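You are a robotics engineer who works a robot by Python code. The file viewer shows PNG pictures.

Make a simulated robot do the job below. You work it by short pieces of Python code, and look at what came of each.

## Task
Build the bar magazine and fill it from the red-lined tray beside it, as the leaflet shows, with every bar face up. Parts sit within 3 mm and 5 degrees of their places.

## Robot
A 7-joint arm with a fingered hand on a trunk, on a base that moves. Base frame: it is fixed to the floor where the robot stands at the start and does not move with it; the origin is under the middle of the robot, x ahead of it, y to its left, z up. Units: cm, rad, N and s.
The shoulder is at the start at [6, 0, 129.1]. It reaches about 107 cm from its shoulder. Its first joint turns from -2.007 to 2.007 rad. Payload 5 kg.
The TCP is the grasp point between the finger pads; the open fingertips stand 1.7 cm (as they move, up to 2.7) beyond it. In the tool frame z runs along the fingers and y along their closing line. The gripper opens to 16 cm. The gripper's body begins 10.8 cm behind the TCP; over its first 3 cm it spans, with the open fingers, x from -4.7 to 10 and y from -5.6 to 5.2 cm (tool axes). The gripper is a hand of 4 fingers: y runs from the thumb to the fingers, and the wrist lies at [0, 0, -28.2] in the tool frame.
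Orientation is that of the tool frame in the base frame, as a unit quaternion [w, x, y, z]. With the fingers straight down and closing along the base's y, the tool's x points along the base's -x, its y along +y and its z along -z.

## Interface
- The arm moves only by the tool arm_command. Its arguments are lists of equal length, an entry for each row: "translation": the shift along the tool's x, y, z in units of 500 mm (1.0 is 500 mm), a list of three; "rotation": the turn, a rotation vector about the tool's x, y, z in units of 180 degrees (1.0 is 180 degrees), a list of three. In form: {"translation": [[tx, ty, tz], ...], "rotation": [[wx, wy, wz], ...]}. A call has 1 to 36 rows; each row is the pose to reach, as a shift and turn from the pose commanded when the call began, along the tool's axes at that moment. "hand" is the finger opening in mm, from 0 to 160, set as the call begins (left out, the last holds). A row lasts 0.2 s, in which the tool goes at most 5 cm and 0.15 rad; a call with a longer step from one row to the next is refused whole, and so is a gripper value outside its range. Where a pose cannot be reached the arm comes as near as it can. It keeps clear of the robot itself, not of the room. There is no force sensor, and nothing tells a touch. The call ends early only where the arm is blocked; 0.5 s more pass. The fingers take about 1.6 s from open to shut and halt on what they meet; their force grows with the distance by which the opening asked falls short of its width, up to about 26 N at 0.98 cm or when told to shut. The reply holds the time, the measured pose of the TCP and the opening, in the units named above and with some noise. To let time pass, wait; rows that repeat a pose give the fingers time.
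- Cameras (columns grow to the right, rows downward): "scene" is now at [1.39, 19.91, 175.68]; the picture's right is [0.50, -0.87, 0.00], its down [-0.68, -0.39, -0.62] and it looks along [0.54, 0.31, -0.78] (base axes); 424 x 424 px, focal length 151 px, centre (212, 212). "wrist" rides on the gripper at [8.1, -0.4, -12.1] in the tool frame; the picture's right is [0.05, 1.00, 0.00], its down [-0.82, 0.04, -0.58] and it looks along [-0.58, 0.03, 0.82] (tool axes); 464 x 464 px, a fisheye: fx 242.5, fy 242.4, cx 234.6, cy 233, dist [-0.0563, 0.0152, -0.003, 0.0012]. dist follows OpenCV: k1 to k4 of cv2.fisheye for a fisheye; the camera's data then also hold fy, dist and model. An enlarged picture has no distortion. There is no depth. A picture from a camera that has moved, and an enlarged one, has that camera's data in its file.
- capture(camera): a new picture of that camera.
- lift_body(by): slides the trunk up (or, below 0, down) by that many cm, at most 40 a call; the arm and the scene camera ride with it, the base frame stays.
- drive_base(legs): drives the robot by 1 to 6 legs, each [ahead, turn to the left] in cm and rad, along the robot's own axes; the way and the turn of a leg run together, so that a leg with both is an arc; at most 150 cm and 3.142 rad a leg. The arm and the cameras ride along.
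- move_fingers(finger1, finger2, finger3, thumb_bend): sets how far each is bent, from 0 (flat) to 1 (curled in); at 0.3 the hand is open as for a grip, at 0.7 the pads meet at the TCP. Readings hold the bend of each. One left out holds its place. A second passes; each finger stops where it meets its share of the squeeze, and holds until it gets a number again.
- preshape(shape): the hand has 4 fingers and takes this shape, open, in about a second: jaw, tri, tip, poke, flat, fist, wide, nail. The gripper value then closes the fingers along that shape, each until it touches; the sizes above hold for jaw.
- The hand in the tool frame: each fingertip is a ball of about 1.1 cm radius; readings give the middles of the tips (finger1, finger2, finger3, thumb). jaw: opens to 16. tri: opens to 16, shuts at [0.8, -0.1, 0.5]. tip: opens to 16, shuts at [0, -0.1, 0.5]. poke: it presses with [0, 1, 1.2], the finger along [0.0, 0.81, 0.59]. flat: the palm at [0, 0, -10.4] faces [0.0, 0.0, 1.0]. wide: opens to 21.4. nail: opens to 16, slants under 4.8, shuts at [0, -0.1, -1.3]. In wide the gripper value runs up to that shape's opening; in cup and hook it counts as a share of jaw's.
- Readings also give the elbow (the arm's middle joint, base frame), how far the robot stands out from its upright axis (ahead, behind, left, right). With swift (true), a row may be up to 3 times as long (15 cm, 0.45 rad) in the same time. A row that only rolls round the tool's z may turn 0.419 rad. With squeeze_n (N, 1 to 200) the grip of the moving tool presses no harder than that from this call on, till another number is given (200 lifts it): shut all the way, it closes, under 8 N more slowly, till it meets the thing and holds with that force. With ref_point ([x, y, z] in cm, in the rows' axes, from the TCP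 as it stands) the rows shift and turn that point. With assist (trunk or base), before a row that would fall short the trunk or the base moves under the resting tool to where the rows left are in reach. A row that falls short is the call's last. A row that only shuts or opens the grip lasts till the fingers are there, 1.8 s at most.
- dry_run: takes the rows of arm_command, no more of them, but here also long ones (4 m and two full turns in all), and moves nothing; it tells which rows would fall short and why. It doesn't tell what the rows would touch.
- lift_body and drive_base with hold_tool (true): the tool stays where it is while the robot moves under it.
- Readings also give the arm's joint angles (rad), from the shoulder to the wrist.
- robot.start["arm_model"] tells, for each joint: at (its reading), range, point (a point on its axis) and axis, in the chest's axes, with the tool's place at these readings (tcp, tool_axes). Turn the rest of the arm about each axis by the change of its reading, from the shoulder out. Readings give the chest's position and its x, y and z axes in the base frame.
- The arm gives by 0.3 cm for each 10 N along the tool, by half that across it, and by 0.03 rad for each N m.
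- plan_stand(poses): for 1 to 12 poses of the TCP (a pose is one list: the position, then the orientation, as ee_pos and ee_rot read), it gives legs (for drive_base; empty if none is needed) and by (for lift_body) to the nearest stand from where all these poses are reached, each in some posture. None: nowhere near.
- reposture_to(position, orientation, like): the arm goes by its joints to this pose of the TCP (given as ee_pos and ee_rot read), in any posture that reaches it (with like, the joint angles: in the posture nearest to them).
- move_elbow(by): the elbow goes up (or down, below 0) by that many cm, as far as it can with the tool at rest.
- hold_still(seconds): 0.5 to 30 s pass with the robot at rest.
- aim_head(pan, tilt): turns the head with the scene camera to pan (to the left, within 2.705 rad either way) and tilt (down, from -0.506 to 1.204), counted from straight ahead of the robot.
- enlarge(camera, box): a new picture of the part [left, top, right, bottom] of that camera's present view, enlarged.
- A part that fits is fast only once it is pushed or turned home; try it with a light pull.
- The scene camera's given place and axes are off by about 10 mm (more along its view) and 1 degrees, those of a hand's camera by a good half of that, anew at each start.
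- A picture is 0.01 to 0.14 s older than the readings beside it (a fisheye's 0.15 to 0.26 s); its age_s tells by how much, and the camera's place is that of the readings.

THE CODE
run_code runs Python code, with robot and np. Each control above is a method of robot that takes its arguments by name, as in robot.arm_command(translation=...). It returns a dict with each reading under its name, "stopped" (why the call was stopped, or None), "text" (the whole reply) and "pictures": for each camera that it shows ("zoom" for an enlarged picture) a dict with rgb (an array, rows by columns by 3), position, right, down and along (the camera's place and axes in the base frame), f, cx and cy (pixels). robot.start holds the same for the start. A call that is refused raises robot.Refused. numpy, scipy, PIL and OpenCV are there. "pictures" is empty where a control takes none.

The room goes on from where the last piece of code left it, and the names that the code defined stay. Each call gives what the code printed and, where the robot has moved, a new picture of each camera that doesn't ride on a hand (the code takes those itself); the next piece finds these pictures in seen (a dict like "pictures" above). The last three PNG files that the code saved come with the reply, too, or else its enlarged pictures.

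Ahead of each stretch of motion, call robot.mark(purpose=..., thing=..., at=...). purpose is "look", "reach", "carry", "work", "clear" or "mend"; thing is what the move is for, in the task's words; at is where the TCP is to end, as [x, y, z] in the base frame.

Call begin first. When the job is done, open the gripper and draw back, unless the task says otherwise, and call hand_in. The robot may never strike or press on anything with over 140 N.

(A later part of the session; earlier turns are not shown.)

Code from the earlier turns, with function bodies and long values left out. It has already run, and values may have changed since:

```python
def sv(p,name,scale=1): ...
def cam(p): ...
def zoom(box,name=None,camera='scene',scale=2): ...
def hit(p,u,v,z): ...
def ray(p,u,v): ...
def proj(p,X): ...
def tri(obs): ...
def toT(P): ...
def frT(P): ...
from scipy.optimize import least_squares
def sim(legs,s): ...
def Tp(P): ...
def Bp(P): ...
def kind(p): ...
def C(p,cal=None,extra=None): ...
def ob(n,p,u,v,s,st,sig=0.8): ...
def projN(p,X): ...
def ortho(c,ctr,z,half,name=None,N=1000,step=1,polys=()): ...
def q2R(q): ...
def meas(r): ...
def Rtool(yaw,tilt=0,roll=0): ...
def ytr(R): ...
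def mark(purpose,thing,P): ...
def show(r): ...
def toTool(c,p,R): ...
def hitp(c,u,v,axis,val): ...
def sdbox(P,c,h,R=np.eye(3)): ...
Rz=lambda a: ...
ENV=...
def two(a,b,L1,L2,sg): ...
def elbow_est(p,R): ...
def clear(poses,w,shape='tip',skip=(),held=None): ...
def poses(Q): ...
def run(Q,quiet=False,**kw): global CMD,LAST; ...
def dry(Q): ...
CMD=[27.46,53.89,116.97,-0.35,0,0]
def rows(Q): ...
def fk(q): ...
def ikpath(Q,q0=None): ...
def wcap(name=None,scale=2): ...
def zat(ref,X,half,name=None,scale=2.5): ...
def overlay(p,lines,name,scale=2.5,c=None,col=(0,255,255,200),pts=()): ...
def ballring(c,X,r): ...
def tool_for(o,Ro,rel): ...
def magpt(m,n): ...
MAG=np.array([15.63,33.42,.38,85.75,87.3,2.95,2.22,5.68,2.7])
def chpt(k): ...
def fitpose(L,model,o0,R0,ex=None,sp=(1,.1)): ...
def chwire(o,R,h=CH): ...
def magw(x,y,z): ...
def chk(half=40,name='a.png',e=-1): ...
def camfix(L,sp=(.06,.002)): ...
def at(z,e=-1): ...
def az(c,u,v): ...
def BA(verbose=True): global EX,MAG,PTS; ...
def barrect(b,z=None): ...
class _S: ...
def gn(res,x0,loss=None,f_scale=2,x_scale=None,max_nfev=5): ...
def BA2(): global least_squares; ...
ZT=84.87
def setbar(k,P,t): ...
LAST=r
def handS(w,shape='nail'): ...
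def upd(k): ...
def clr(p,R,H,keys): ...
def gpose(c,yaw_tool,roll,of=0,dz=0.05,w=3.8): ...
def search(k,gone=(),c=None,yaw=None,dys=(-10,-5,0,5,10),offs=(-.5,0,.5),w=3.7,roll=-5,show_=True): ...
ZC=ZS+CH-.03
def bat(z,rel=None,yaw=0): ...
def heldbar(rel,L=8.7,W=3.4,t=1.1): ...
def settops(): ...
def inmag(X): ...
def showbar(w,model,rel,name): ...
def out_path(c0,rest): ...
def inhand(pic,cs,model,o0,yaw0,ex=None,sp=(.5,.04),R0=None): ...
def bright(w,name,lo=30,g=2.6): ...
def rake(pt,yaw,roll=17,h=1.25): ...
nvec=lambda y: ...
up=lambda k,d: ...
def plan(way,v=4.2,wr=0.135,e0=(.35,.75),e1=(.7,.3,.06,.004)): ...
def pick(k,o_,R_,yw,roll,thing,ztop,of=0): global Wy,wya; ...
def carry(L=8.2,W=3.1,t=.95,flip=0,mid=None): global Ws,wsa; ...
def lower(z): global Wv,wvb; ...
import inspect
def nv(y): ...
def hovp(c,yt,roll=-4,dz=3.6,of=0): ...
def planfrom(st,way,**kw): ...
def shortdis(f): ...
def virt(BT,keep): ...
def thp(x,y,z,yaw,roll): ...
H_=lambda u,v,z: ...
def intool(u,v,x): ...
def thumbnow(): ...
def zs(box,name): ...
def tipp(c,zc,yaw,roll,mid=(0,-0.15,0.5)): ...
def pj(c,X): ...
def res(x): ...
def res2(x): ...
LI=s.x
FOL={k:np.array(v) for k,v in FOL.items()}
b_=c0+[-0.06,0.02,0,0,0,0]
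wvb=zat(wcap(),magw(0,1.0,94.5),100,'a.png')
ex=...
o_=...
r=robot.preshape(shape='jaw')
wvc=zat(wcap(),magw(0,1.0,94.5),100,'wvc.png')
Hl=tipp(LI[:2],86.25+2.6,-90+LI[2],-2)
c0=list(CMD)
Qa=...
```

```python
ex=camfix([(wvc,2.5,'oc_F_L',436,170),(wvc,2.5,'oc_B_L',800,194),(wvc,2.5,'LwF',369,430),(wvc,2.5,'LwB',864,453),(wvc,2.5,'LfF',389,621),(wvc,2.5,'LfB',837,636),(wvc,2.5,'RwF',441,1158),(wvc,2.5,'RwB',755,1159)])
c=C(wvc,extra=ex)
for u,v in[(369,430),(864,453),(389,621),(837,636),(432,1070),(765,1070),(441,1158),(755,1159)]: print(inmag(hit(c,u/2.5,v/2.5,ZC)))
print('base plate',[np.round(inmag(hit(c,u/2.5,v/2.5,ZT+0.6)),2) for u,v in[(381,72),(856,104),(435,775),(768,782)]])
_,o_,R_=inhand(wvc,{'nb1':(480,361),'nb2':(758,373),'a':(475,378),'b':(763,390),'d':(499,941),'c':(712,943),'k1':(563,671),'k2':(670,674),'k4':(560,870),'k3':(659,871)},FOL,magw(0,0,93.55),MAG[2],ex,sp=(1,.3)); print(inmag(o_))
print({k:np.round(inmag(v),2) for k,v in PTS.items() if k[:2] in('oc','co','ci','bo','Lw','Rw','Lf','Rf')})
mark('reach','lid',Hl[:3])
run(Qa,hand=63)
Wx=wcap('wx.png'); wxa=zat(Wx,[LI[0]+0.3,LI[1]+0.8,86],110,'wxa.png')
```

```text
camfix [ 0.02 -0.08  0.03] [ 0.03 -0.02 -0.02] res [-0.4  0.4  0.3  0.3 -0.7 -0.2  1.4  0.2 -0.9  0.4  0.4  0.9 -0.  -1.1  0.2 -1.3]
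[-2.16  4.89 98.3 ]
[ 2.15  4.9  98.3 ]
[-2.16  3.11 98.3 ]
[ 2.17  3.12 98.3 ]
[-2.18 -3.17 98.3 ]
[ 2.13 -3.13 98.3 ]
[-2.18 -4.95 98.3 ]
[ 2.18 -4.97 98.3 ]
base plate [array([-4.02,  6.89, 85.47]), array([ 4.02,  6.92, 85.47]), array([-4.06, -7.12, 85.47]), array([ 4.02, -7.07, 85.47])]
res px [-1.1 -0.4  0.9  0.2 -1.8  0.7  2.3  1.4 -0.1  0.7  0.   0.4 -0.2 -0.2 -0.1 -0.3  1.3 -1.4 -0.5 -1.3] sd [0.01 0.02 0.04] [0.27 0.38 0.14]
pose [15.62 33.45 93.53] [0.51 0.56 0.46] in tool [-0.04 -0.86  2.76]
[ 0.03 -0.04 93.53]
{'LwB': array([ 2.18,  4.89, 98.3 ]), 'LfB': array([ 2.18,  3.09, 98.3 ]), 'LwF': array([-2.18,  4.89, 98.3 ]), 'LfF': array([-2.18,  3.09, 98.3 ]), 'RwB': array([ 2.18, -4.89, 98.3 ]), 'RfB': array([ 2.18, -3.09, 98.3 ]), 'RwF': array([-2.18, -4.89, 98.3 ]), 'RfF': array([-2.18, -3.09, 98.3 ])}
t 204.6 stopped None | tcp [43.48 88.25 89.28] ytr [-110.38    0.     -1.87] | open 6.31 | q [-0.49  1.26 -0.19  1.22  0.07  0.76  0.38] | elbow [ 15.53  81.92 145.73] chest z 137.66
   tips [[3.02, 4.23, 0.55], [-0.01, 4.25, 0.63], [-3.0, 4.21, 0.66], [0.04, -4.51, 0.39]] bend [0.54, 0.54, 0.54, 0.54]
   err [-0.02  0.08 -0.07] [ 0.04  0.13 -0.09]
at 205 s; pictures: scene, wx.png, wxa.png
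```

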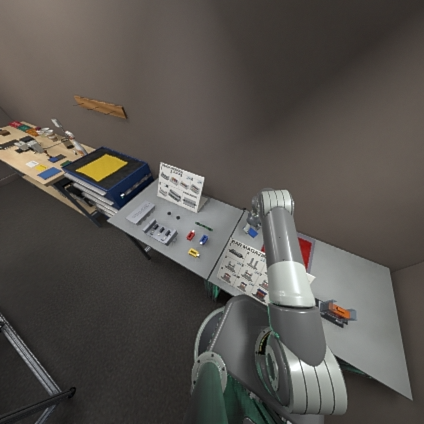

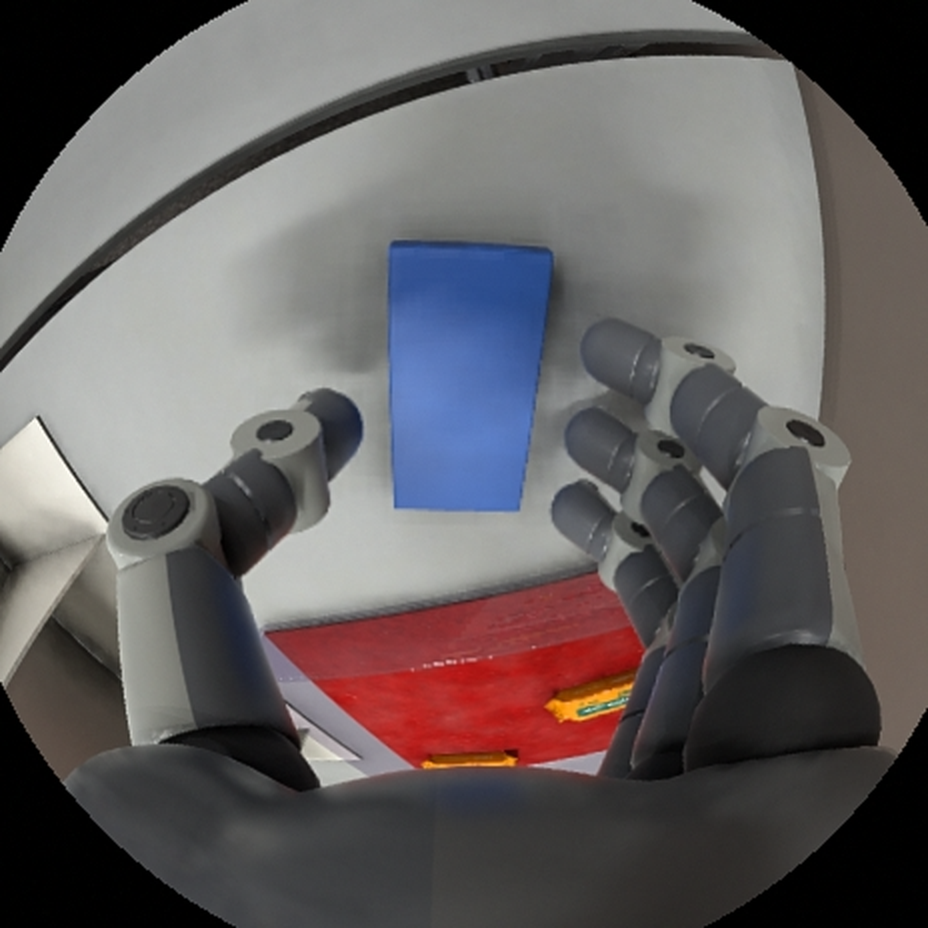

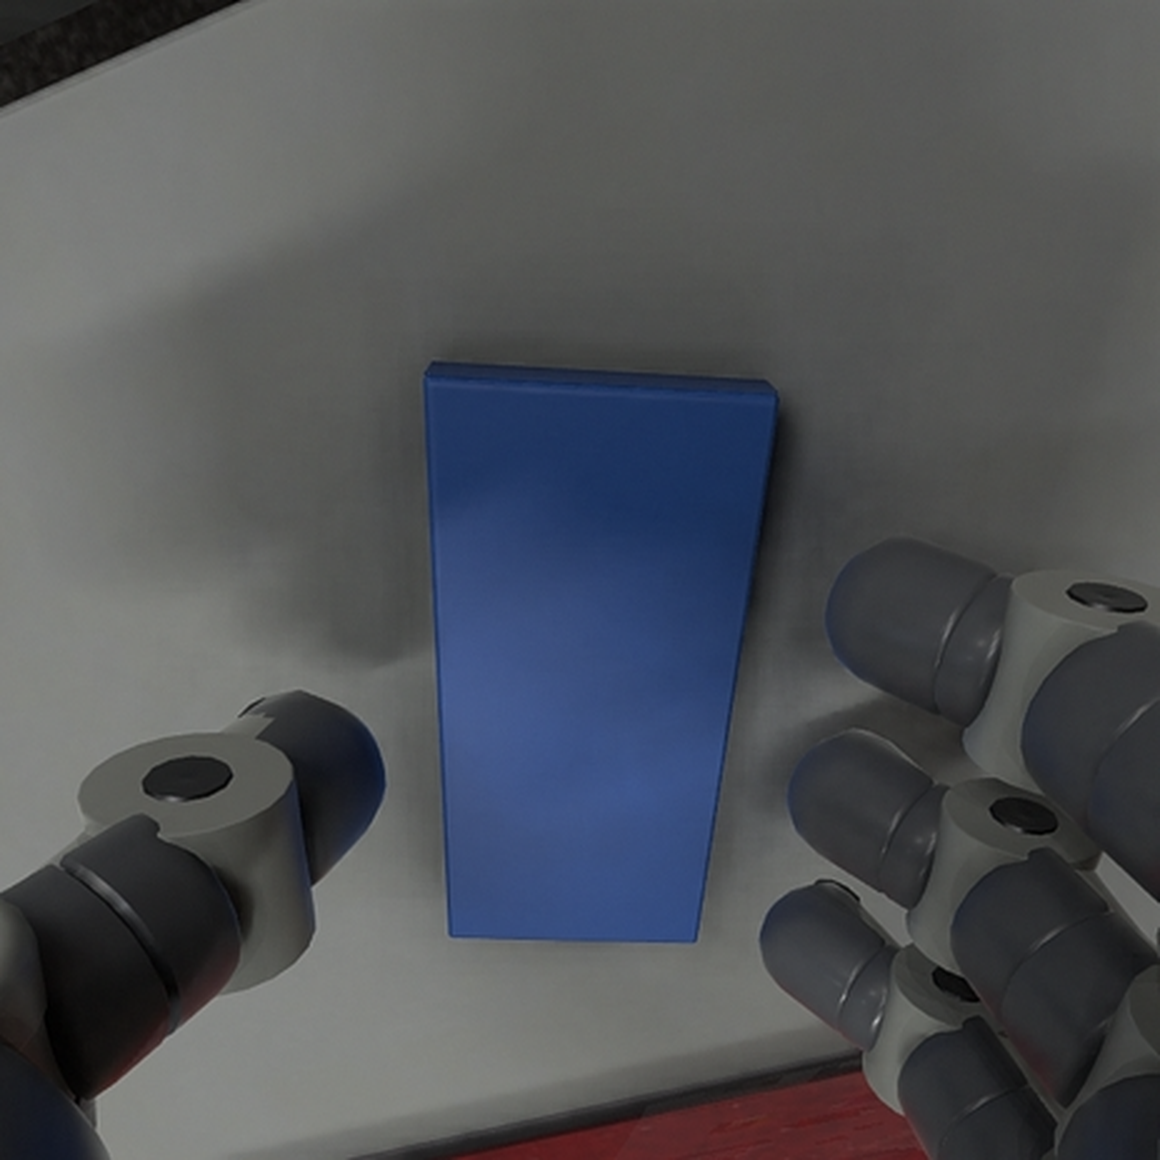

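```python
c3_=C(wxa)
obs3=[((-1,1,0),(432,361)),((1,1,0),(769,380)),((-1,1,1),(424,374)),((1,1,1),(779,394)),((-1,-1,1),(448,938)),((1,-1,1),(697,941))]
def res3(x):
    cx,cy,yw,W,L,t=x[:6]; o=[]
    for (sx,sy,sz),uv in obs3: o+=list(pj(c3_,np.array([cx,cy,ZT])+Rz(yw)@[sx*W/2,sy*L/2,sz*t])[0]*2.5-uv)
    return o
s=least_squares(res3,LI); print(np.round(s.x,3),np.round(s.fun,1)); LI3=s.x
s=least_squares(lambda x: res3(x)+res2(x[:6]+np.r_[x[6:9],0,0,0]),np.r_[LI,0,0,0]); print(np.round(s.x,3),np.round(s.fun,1)); LI4=s.x
wxb2=zat(Wx,[LI[0]+1.8,LI[1]+4.9,85.6],32); bright(wxb2,'a.png')
```

```text
[ 43.4   88.18 -20.45   5.28  10.79   1.08] [-0.2  0.6 -1.2  0.6 -0.4 -0.5  1.5 -0.6  0.9 -1.4 -0.4  1.3]
[ 43.42  88.25 -20.46   5.25  10.64   1.13  -0.04  -0.05   0.26] [ 0.9  1.2 -2.6  1.   0.3  0.7  0.6  0.6  1.1 -5.2 -0.4 -2.4 -0.5 -1.1  1.6 -0.6  2.8 -0.7  1.2  2.4 -3.7  2.  -2.   1.7]
at 205 s; pictures: a.png
```

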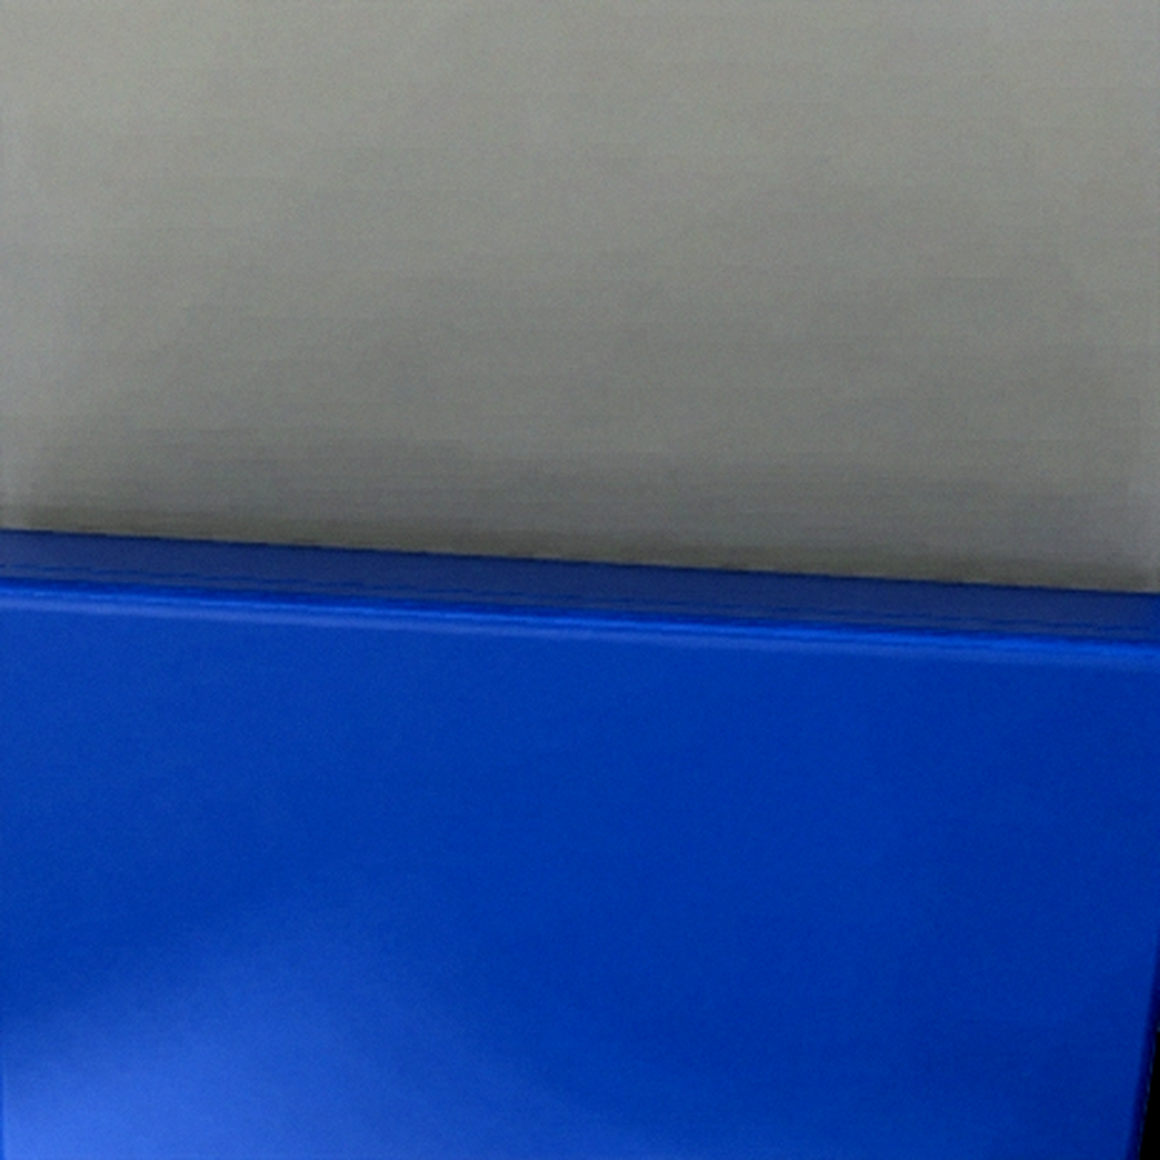

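```python
Gl=tipp(LI3[:2]+[0.02,0.02],86.35,-90+LI3[2],-2,mid=(0,-0.08,0.5)); print(Gl)
run(plan([Gl],v=1.6,e0=(0.5,),e1=(0.55,0.15,0.01)))
wxc=zat(wcap(),[LI[0]+0.3,LI[1]+0.8,86],115,'wxc.png')
```

```text
[np.float64(43.48207777681936), np.float64(88.17885355567664), np.float64(86.85248737324574), np.float64(-110.44453743600381), 0, -2]
t 205.7 stopped None | tcp [43.34 88.14 86.87] ytr [-110.38    0.     -1.87] | open 6.29 | q [-0.49  1.32 -0.19  1.18  0.07  0.75  0.39] | elbow [ 15.69  82.13 143.49] chest z 137.66
   tips [[3.02, 4.23, 0.55], [-0.01, 4.25, 0.63], [-3.0, 4.21, 0.66], [0.03, -4.38, 0.46]] bend [0.54, 0.54, 0.54, 0.54]
   err [-0.14 -0.04  0.02] [0.04 0.13 0.06]
at 206 s; pictures: scene, wxc.png
```

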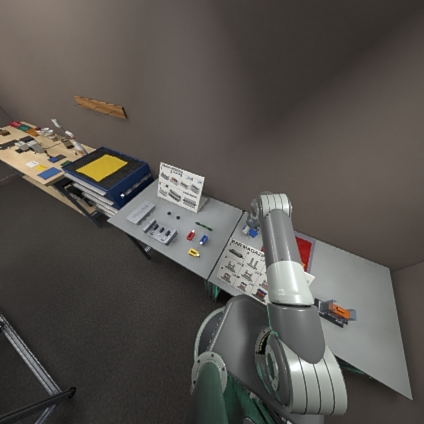

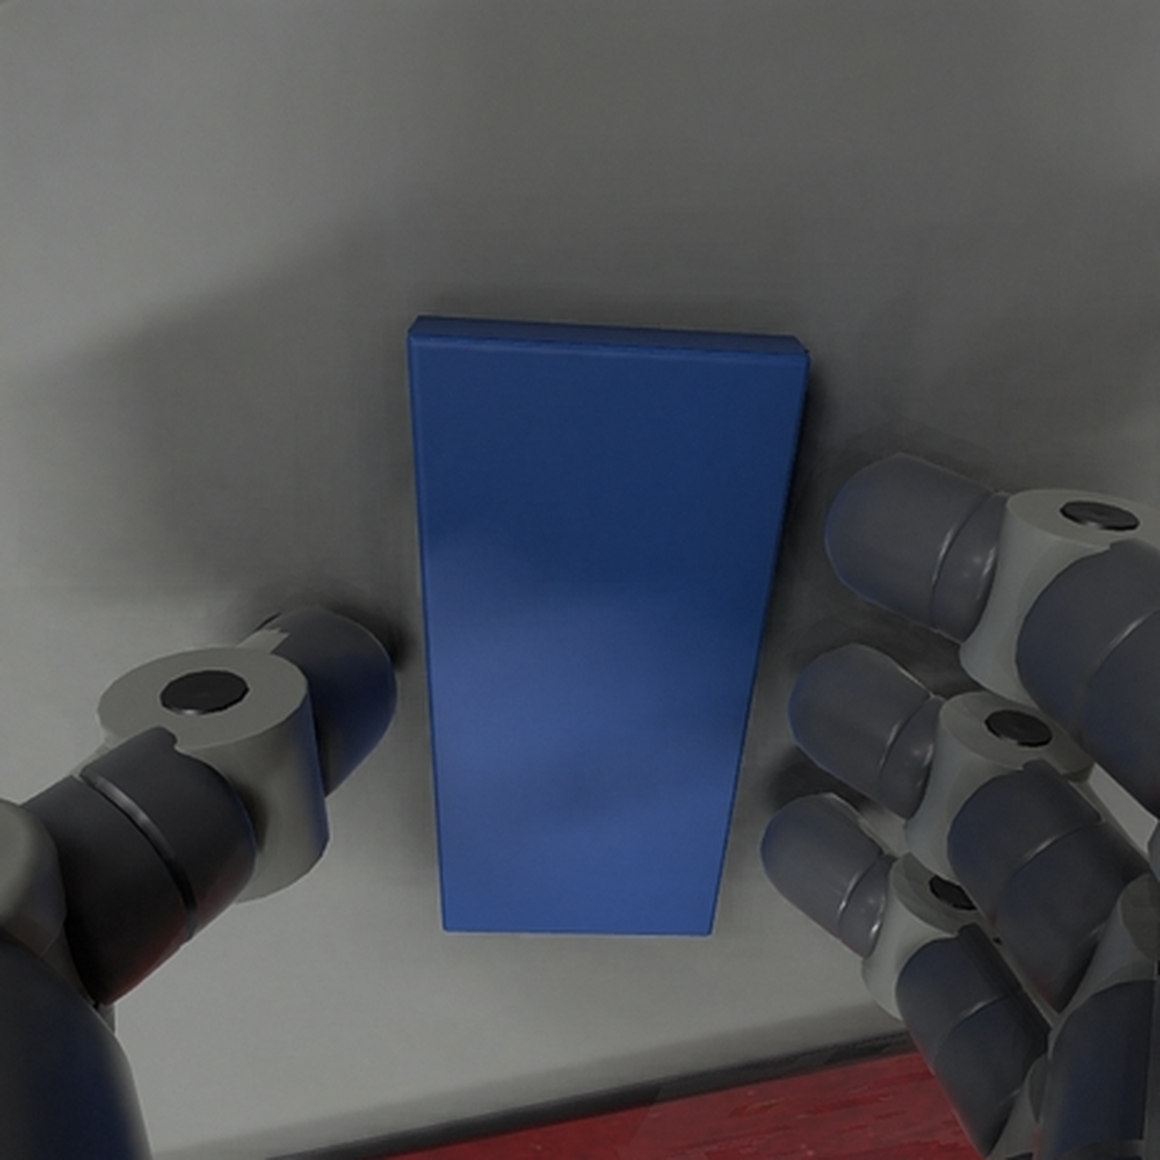

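```python
LW_,LL_,LT_=5.22,10.65,1.1
LID={k:np.array(v) for k,v in {'nb1':[-LW_/2,LL_/2,0],'nb2':[LW_/2,LL_/2,0],'a':[-LW_/2,LL_/2,LT_],'b':[LW_/2,LL_/2,LT_],'d':[-LW_/2,-LL_/2,LT_],'c':[LW_/2,-LL_/2,LT_]}.items()}
BT,o_,R_=inhand(wxc,{'nb1':(418,316),'nb2':(797,336),'a':(407,334),'b':(810,353),'d':(443,931),'c':(712,935)},LID,np.array([43.4,88.2,ZT]),-20.4,None,sp=(1,.05))
print(BT[0], BT[0]+BT[1]@[-2.61,0,1.1], BT[0]+BT[1]@[2.61,0,1.1])
```

```text
res px [-0.   0.2 -0.8  0.2 -0.2 -0.6  0.7  0.2  0.3 -0.1  0.1  0.1] sd [0.01 0.02 0.04] [0.36 0.54 0.13]
pose [43.42 88.08 84.98] [-20.42   0.01  -0.22] in tool [-0.12 -0.09  1.87]
[-0.12 -0.09  1.87] [-0.11 -2.66  0.67] [-0.11  2.56  0.86]
at 206 s; pictures: none, as the robot has not moved
```

```python
run([CMD,CMD],hand=0,squeeze_n=15)
assert 4.6<LAST['opening']<5.45, LAST['opening']
mark('carry','lid onto the channels',magw(0,0,99.4))
c0=np.array(CMD); run([c0+[0,0,d,0,0,0] for d in (0.5,1.3,2.1,2.6,2.65,2.65)])
wya=zat(wcap(),[LI[0]+0.3,LI[1]+0.8,88.6],115,'a.png')
```

```text
t 207.3 stopped None | tcp [43.32 88.06 87.03] ytr [-110.38    0.01   -1.7 ] | open 4.85 | q [-0.49  1.32 -0.19  1.18  0.07  0.75  0.39] | elbow [ 15.82  81.89 143.65] chest z 137.66
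   tips [[2.97, 3.24, 0.6], [-0.01, 3.27, 0.59], [-3.07, 3.29, 0.59], [-0.02, -3.85, 0.36]] bend [0.59, 0.59, 0.59, 0.57]
   err [-0.17 -0.12  0.18] [0.09 0.28 0.06]
t 208.6 stopped None | tcp [43.37 88.03 89.44] ytr [-110.47   -0.01   -2.03] | open 4.8 | q [-0.49  1.26 -0.19  1.23  0.07  0.76  0.38] | elbow [ 15.55  81.95 146.08] chest z 137.65
   tips [[2.97, 3.24, 0.6], [-0.01, 3.27, 0.59], [-3.03, 3.28, 0.76], [-0.02, -3.85, 0.36]] bend [0.59, 0.59, 0.59, 0.57]
   err [-0.11 -0.15 -0.06] [-0.01 -0.03 -0.02]
at 209 s; pictures: scene, a.png
```

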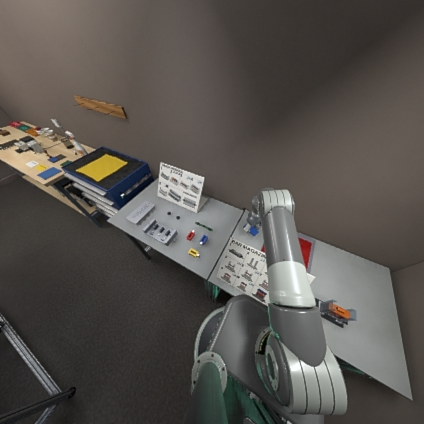

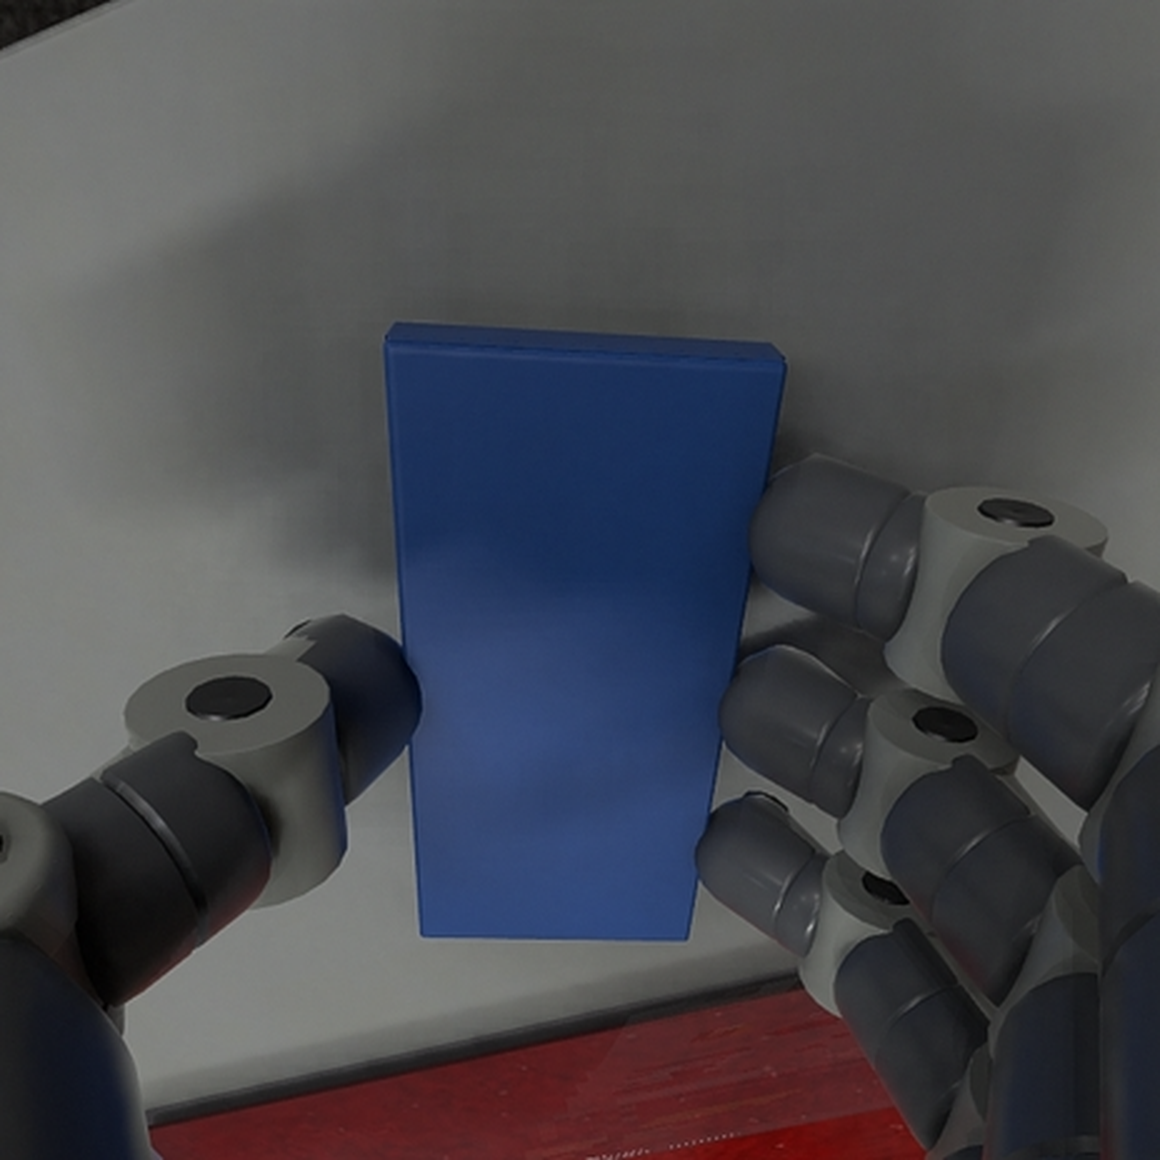

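```python
BT,o_,R_=inhand(wya,{'nb1':(395,322),'nb2':(773,343),'a':(384,340),'b':(787,360),'d':(421,936),'c':(689,939)},LID,np.array([43.2,88.2,87.5]),-20.4,None,sp=(1,.1)); print(BT)
ENV.pop('lid')
h=np.array(bat(ZC+3.0)); print(h); c0=np.array(CMD)
assert abs(h[4])<2 and abs(h[5]+2)<2.5
Q=plan([c0+[-0.1,-0.8,3.2,0,0,0],[42.3,80,97,-107.5,0,-2],[39,64,101,-102,0,-2],[33,47,103.8,-95.5,0,-2],[23,36.2,104.6,-91,h[4],h[5]],h+[1.6,0.3,0.7,0,0,0],h],v=3.8,e0=(0.25,0.55,0.85),e1=(0.75,0.45,0.2,0.05,0.004))
cl=clear(poses(Q[1:]),5,shape='jaw',held=heldbar(BT,10.65,5.22,1.1)); print(len(Q),cl); assert min(v[0] for v in cl.values())>1
run(Q)
Ws=wcap(); wsa=zat(Ws,magw(0,1.5,ZC+2),95,'a.png')
```

```text
res px [-0.   0.3 -0.6  0.  -0.1 -0.4  0.6  0.1  0.1 -0.2  0.   0.1] sd [0.01 0.01 0.03] [0.36 0.54 0.13]
pose [43.19 88.1  87.64] [-20.5    0.48  -0.13] in tool [-0.18 -0.31  1.85]
(array([-0.18, -0.31,  1.85]), array([[-0.  ,  1.  ,  0.  ],
       [ 1.  ,  0.  ,  0.04],
       [ 0.04,  0.  , -1.  ]]))
[ 15.81  33.67 103.17 -89.6   -0.13  -2.48]
24 {'trayL': (4.8, 2, 89), 'ch1': (3.0, 22, 84), 'ch2': (3.0, 22, 88)}
t 213.5 stopped None | tcp [ 15.76  33.68 103.21] ytr [-89.75  -0.24  -2.4 ] | open 4.76 | q [ 0.78  0.65  0.03  2.09 -0.07  0.43 -0.91] | elbow [  0.79  46.3  166.03] chest z 137.66
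   tips [[2.97, 3.24, 0.6], [-0.01, 3.27, 0.59], [-2.98, 3.37, 0.55], [-0.02, -3.85, 0.36]] bend [0.59, 0.59, 0.59, 0.57]
   err [-0.05  0.01  0.04] [ 0.11  0.08 -0.15]
at 214 s; pictures: scene, a.png
```

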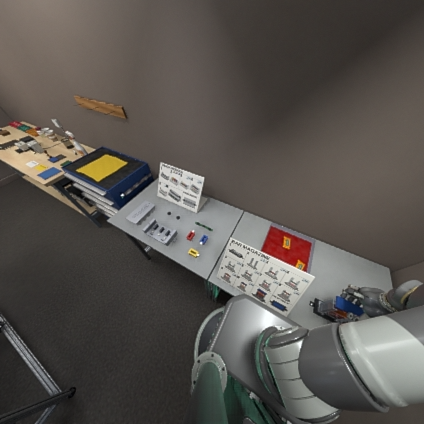

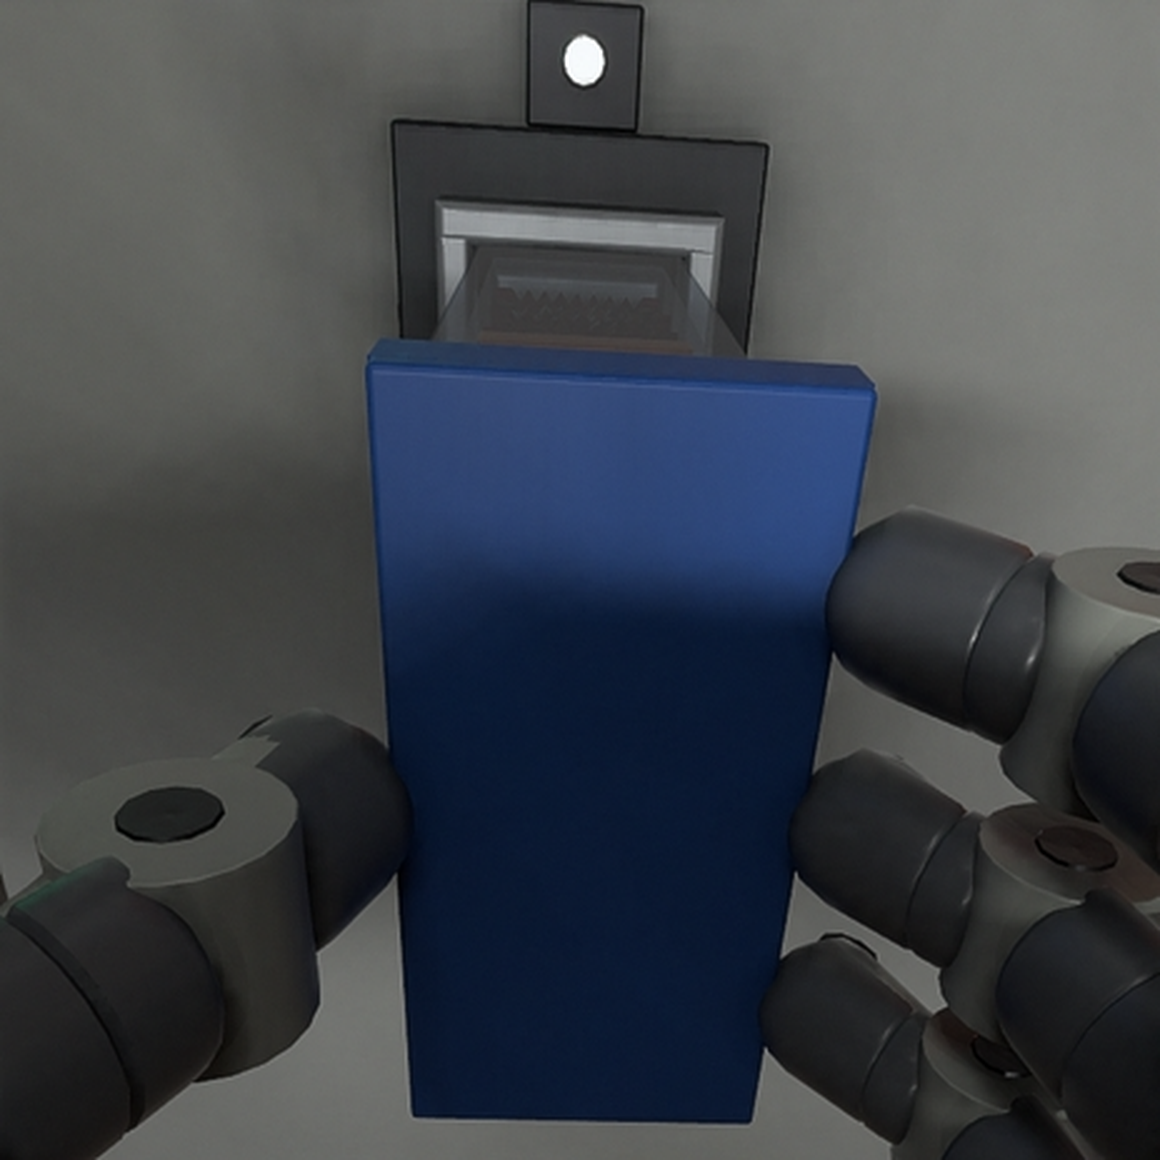

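```python
exw=camfix([(wvc,2.5,'oc_F_L',436,170),(wvc,2.5,'oc_B_L',800,194),(wvc,2.5,'LwF',369,430),(wvc,2.5,'LwB',864,453),(wvc,2.5,'LfF',389,621),(wvc,2.5,'LfB',837,636),(wvc,2.5,'RwF',441,1158),(wvc,2.5,'RwB',755,1159)])
c=C(wvc,extra=exw)
PTS['bpF']=hit(c,381/2.5,67/2.5,85.72); PTS['bpB']=hit(c,857/2.5,100/2.5,85.72); print(inmag(PTS['bpF']),inmag(PTS['bpB']),inmag(PTS['oc_F_L']),inmag(PTS['oc_B_L']))
def camfix2(pic,pts,lines,sp=(0.08,0.002)):
    def f(e):
        c=C(pic,extra=e); o=[]
        for k,u,v in pts: o+=list((pj(c,PTS[k])[0]*2.5-[u,v])/1.5)
        for (x,y),u,v in lines:
            A,B=pj(c,np.array([magw(x,y,90),magw(x,y,98.3)]))*2.5; n=np.array([-(B-A)[1],(B-A)[0]]); n/=np.linalg.norm(n)
            o.append(n@(np.array([u,v])-A)/1.5)
        return np.r_[o,e[:3]/sp[0],e[3:]/sp[1]]
    s=least_squares(f,np.zeros(6)); print('camfix2',np.round(s.x[:3],2),np.round(np.degrees(s.x[3:]),2),np.round(s.fun[:-6]*1.5,1)); return s.x
ex=camfix2(wsa,[('oc_F_L',436,201),('oc_B_L',724,215),('bpF',391,121),('bpB',770,143)],[((-2.18,4.89),433,340),((2.18,4.89),745,356)])
BT,o_,R_=inhand(wsa,{'nb1':(380,339),'nb2':(860,366),'a':(366,361),'b':(877,387),'d':(412,1117),'c':(752,1122)},LID,magw(0,0,101.3),MAG[2],ex,sp=(1,.1))
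print(inmag(o_)); print(np.round(CMD,2),np.round(bat(101.3),2))
wsz=zat(wcap(),magw(0,5,96),40); bright(wsz,'b.png')
zs_=zat(robot.capture(camera='scene')['pictures']['scene'],magw(0,0,96),22,'zs.png')
```

```text
camfix [ 0.02 -0.08  0.03] [ 0.03 -0.02 -0.02] res [-0.4  0.4  0.3  0.3 -0.7 -0.2  1.4  0.2 -0.9  0.4  0.4  0.9 -0.  -1.1  0.2 -1.3]
Traceback (most recent call last):
  File "code151", line 3, in <module>
    PTS['bpF']=hit(c,381/2.5,67/2.5,85.72); PTS['bpB']=hit(c,857/2.5,100/2.5,85.72); print(inmag(PTS['bpF']),inmag(PTS['bpB']),inmag(PTS['oc_F_L']),inmag(PTS['oc_B_L']))
                                                                                                                                     ~~~^^^^^^^^^^
KeyError: 'oc_F_L'
at 214 s; pictures: none, as the robot has not moved
```

```python
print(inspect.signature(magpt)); shortdis(camfix); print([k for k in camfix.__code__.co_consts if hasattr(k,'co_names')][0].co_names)
```

```text
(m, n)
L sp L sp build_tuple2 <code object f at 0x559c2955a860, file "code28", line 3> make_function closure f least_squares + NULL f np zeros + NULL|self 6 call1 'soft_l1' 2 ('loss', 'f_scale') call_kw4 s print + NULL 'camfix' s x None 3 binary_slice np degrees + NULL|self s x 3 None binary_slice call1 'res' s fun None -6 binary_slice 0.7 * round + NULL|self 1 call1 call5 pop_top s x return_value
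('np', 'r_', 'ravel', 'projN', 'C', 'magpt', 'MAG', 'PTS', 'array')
at 214 s; pictures: none, as the robot has not moved
```

```python
PTS['ocF']=magpt(MAG,'oc_F_L'); PTS['ocB']=magpt(MAG,'oc_B_L')
print(inmag(PTS['bpF']),inmag(PTS['bpB']),inmag(PTS['ocF']),inmag(PTS['ocB']))
def camfix2(pic,pts,lines,sp=(0.08,0.002)):
    def f(e):
        c=C(pic,extra=e); o=[]
        for k,u,v in pts: o+=list((pj(c,PTS[k])[0]*2.5-[u,v])/1.5)
        for (x,y),u,v in lines:
            A,B=pj(c,np.array([magw(x,y,90),magw(x,y,98.3)]))*2.5; n=np.array([-(B-A)[1],(B-A)[0]]); n/=np.linalg.norm(n)
            o.append(n@(np.array([u,v])-A)/1.5)
        return np.r_[o,e[:3]/sp[0],e[3:]/sp[1]]
    s=least_squares(f,np.zeros(6)); print('camfix2',np.round(s.x[:3],2),np.round(np.degrees(s.x[3:]),2),np.round(s.fun[:-6]*1.5,1)); return s.x
ex=camfix2(wsa,[('ocF',436,201),('ocB',724,215),('bpF',391,121),('bpB',770,143)],[((-2.18,4.89),433,340),((2.18,4.89),745,356)])
BT,o_,R_=inhand(wsa,{'nb1':(380,339),'nb2':(860,366),'a':(366,361),'b':(877,387),'d':(412,1117),'c':(752,1122)},LID,magw(0,0,101.3),MAG[2],ex,sp=(1,.1))
print(inmag(o_)); print(np.round(CMD,2),np.round(bat(101.3),2))
wsz=zat(wcap(),magw(0,5,96),45); bright(wsz,'b.png')
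zs_=zat(robot.capture(camera='scene')['pictures']['scene'],magw(0,0,96),22,'zs.png')
```

```text
Traceback (most recent call last):
  File "code153", line 1, in <module>
    PTS['ocF']=magpt(MAG,'oc_F_L'); PTS['ocB']=magpt(MAG,'oc_B_L')
               ~~~~~^^^^^^^^^^^^^^
  File "code24", line 4, in magpt
    k,s,e=n.split('_')[1:]; sx=1 if s=='B' else -1; sy=1 if e=='L' else -1
    ^^^^^
ValueError: not enough values to unpack (expected 3, got 2)
at 214 s; pictures: none, as the robot has not moved
```

```python
PTS['ocF']=magpt(MAG,'m_oc_F_L'); PTS['ocB']=magpt(MAG,'m_oc_B_L')
print(inmag(PTS['bpF']),inmag(PTS['bpB']),inmag(PTS['ocF']),inmag(PTS['ocB']))
def camfix2(pic,pts,lines,sp=(0.08,0.002)):
    def f(e):
        c=C(pic,extra=e); o=[]
        for k,u,v in pts: o+=list((pj(c,PTS[k])[0]*2.5-[u,v])/1.5)
        for (x,y),u,v in lines:
            A,B=pj(c,np.array([magw(x,y,90),magw(x,y,98.3)]))*2.5; n=np.array([-(B-A)[1],(B-A)[0]]); n/=np.linalg.norm(n)
            o.append(n@(np.array([u,v])-A)/1.5)
        return np.r_[o,e[:3]/sp[0],e[3:]/sp[1]]
    s=least_squares(f,np.zeros(6)); print('camfix2',np.round(s.x[:3],2),np.round(np.degrees(s.x[3:]),2),np.round(s.fun[:-6]*1.5,1)); return s.x
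ex=camfix2(wsa,[('ocF',436,201),('ocB',724,215),('bpF',391,121),('bpB',770,143)],[((-2.18,4.89),433,340),((2.18,4.89),745,356)])
BT,o_,R_=inhand(wsa,{'nb1':(380,339),'nb2':(860,366),'a':(366,361),'b':(877,387),'d':(412,1117),'c':(752,1122)},LID,magw(0,0,101.3),MAG[2],ex,sp=(1,.1))
print(inmag(o_)); print(np.round(CMD,2),np.round(bat(101.3),2))
wsz=zat(wcap(),magw(0,5,96),45); bright(wsz,'b.png')
zs_=zat(robot.capture(camera='scene')['pictures']['scene'],magw(0,0,96),22,'zs.png')
```

```text
[-3.97  6.97 85.72] [ 3.98  6.99 85.72] [-2.97  5.7  87.26] [ 2.97  5.7  87.26]
camfix2 [ 0.06 -0.01  0.01] [-0.16 -0.15 -0.06] [ 0.2  0.1  0.5  2.5  1.4 -0.1 -0.3  0.1 -2.2  1.2]
res px [ 0.1  0.2 -1.   0.  -0.2 -0.5  0.8  0.3  0.2 -0.2  0.1  0.1] sd [0.01 0.01 0.03] [0.25 0.46 0.1 ]
pose [ 15.81  33.68 101.38] [ 0.08 -0.4   0.05] in tool [ 0.01 -0.07  1.79]
[  0.23   0.19 101.38]
[ 15.81  33.67 103.17 -89.6   -0.13  -2.48] [ 15.59  33.48 103.09 -89.33  -0.08  -2.08]
at 214 s; pictures: b.png, zs.png
```

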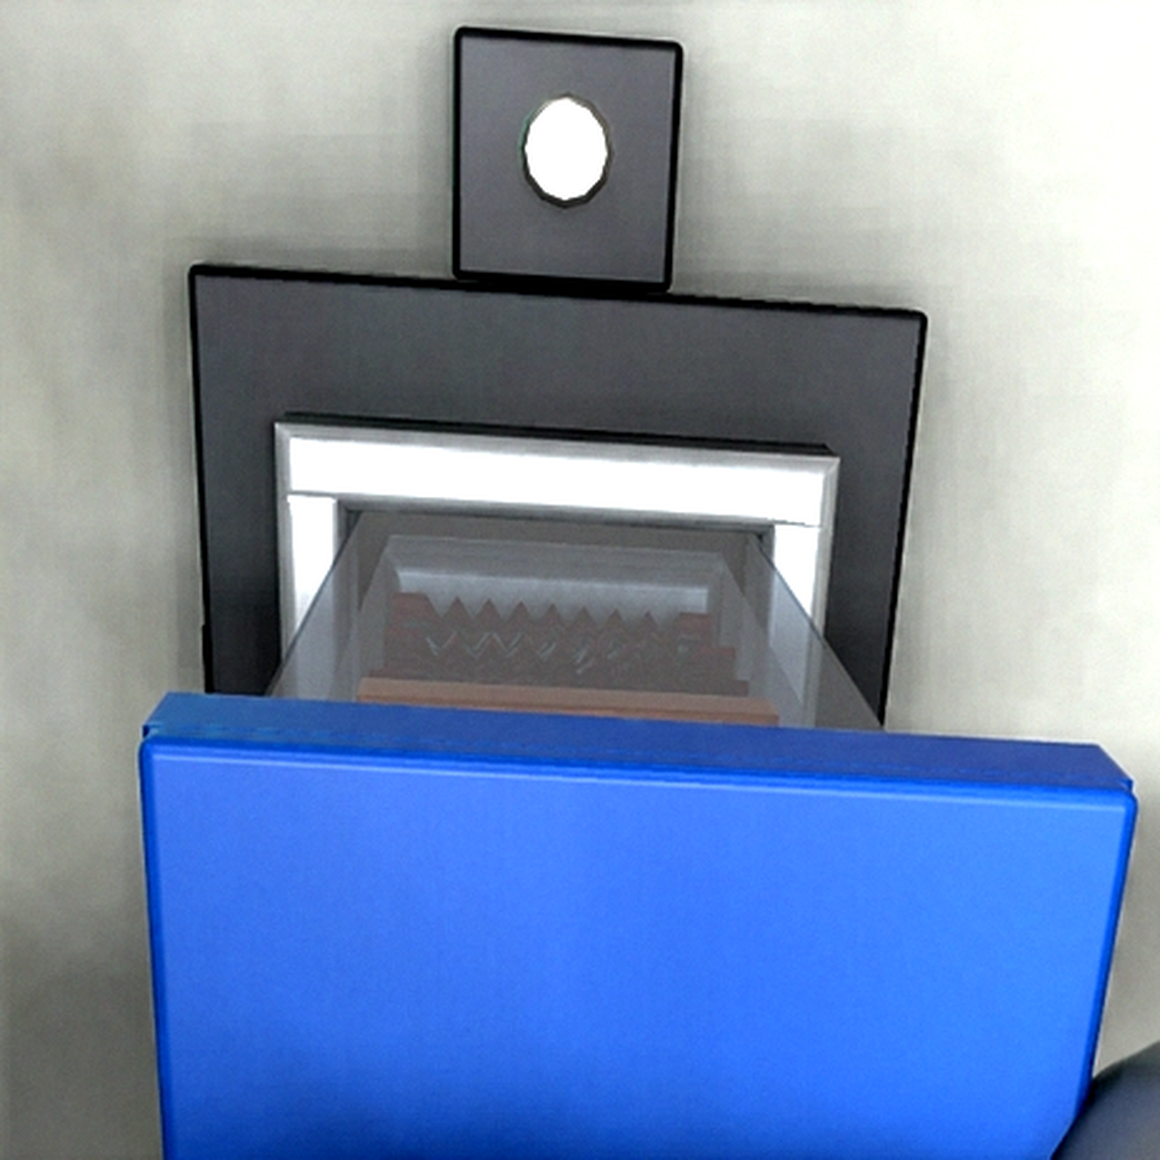

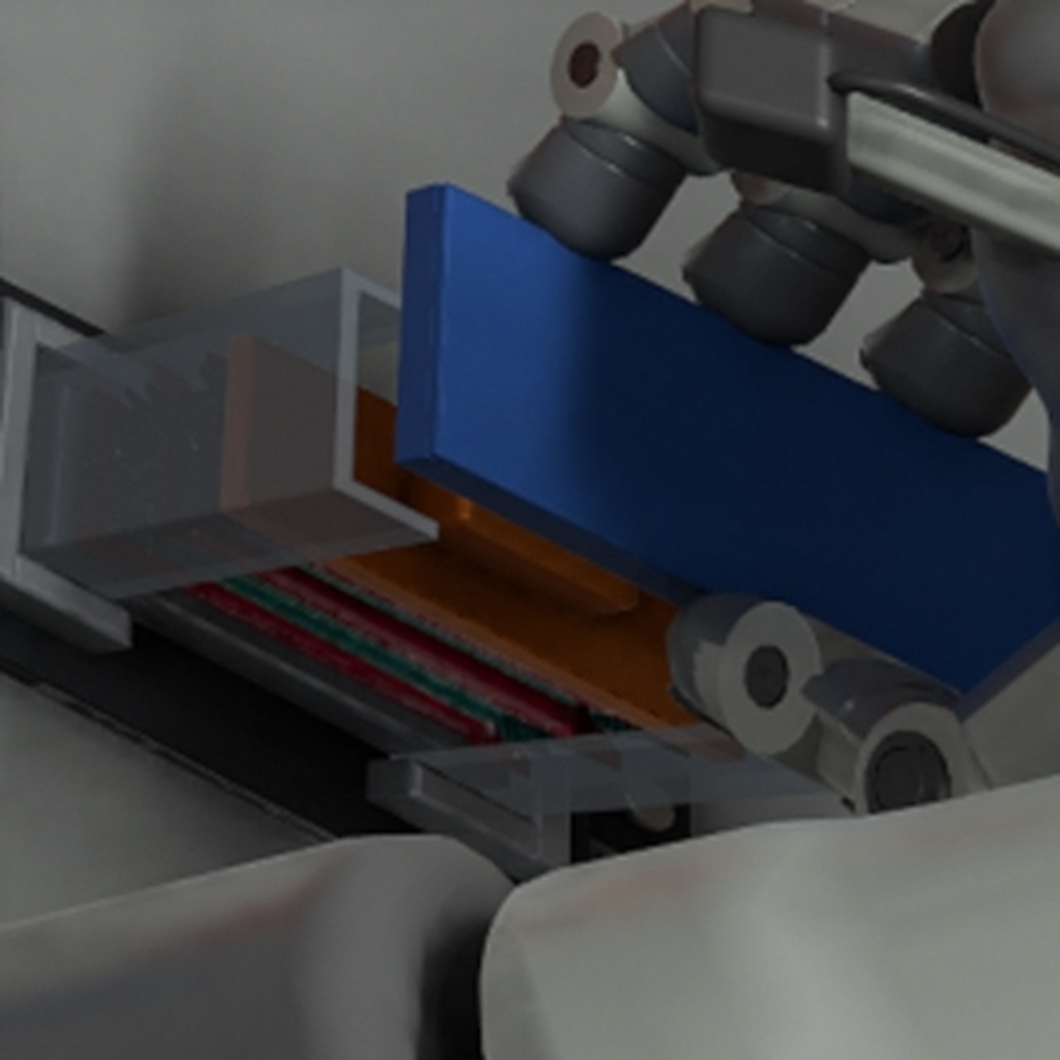

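```python
c0=np.array(CMD); b_=c0+[-0.2,-0.14,-2.8,0.2,0.05,0.3]
run([c0+(b_-c0)*s for s in (0.2,0.55,0.85,0.98,1,1)])
wsb=zat(wcap(),magw(0,1.5,ZC+0.3),105,'a.png')
wsz=zat(wcap(),magw(0,5.5,96),50); bright(wsz,'b.png')
zs_=zat(robot.capture(camera='scene')['pictures']['scene'],magw(0,2,97),16,'zs.png')
```

```text
t 214.9 stopped None | tcp [ 15.65  33.45 100.48] ytr [-89.33  -0.23  -2.41] | open 4.76 | q [ 0.79  0.72  0.03  2.08 -0.06  0.37 -0.91] | elbow [  1.59  44.73 164.19] chest z 137.65
   tips [[2.97, 3.24, 0.6], [-0.01, 3.27, 0.59], [-2.98, 3.37, 0.55], [-0.02, -3.85, 0.36]] bend [0.59, 0.59, 0.59, 0.57]
   err [ 0.04 -0.08  0.11] [ 0.15 -0.22  0.06]
at 215 s; pictures: scene, a.png, b.png, zs.png
```

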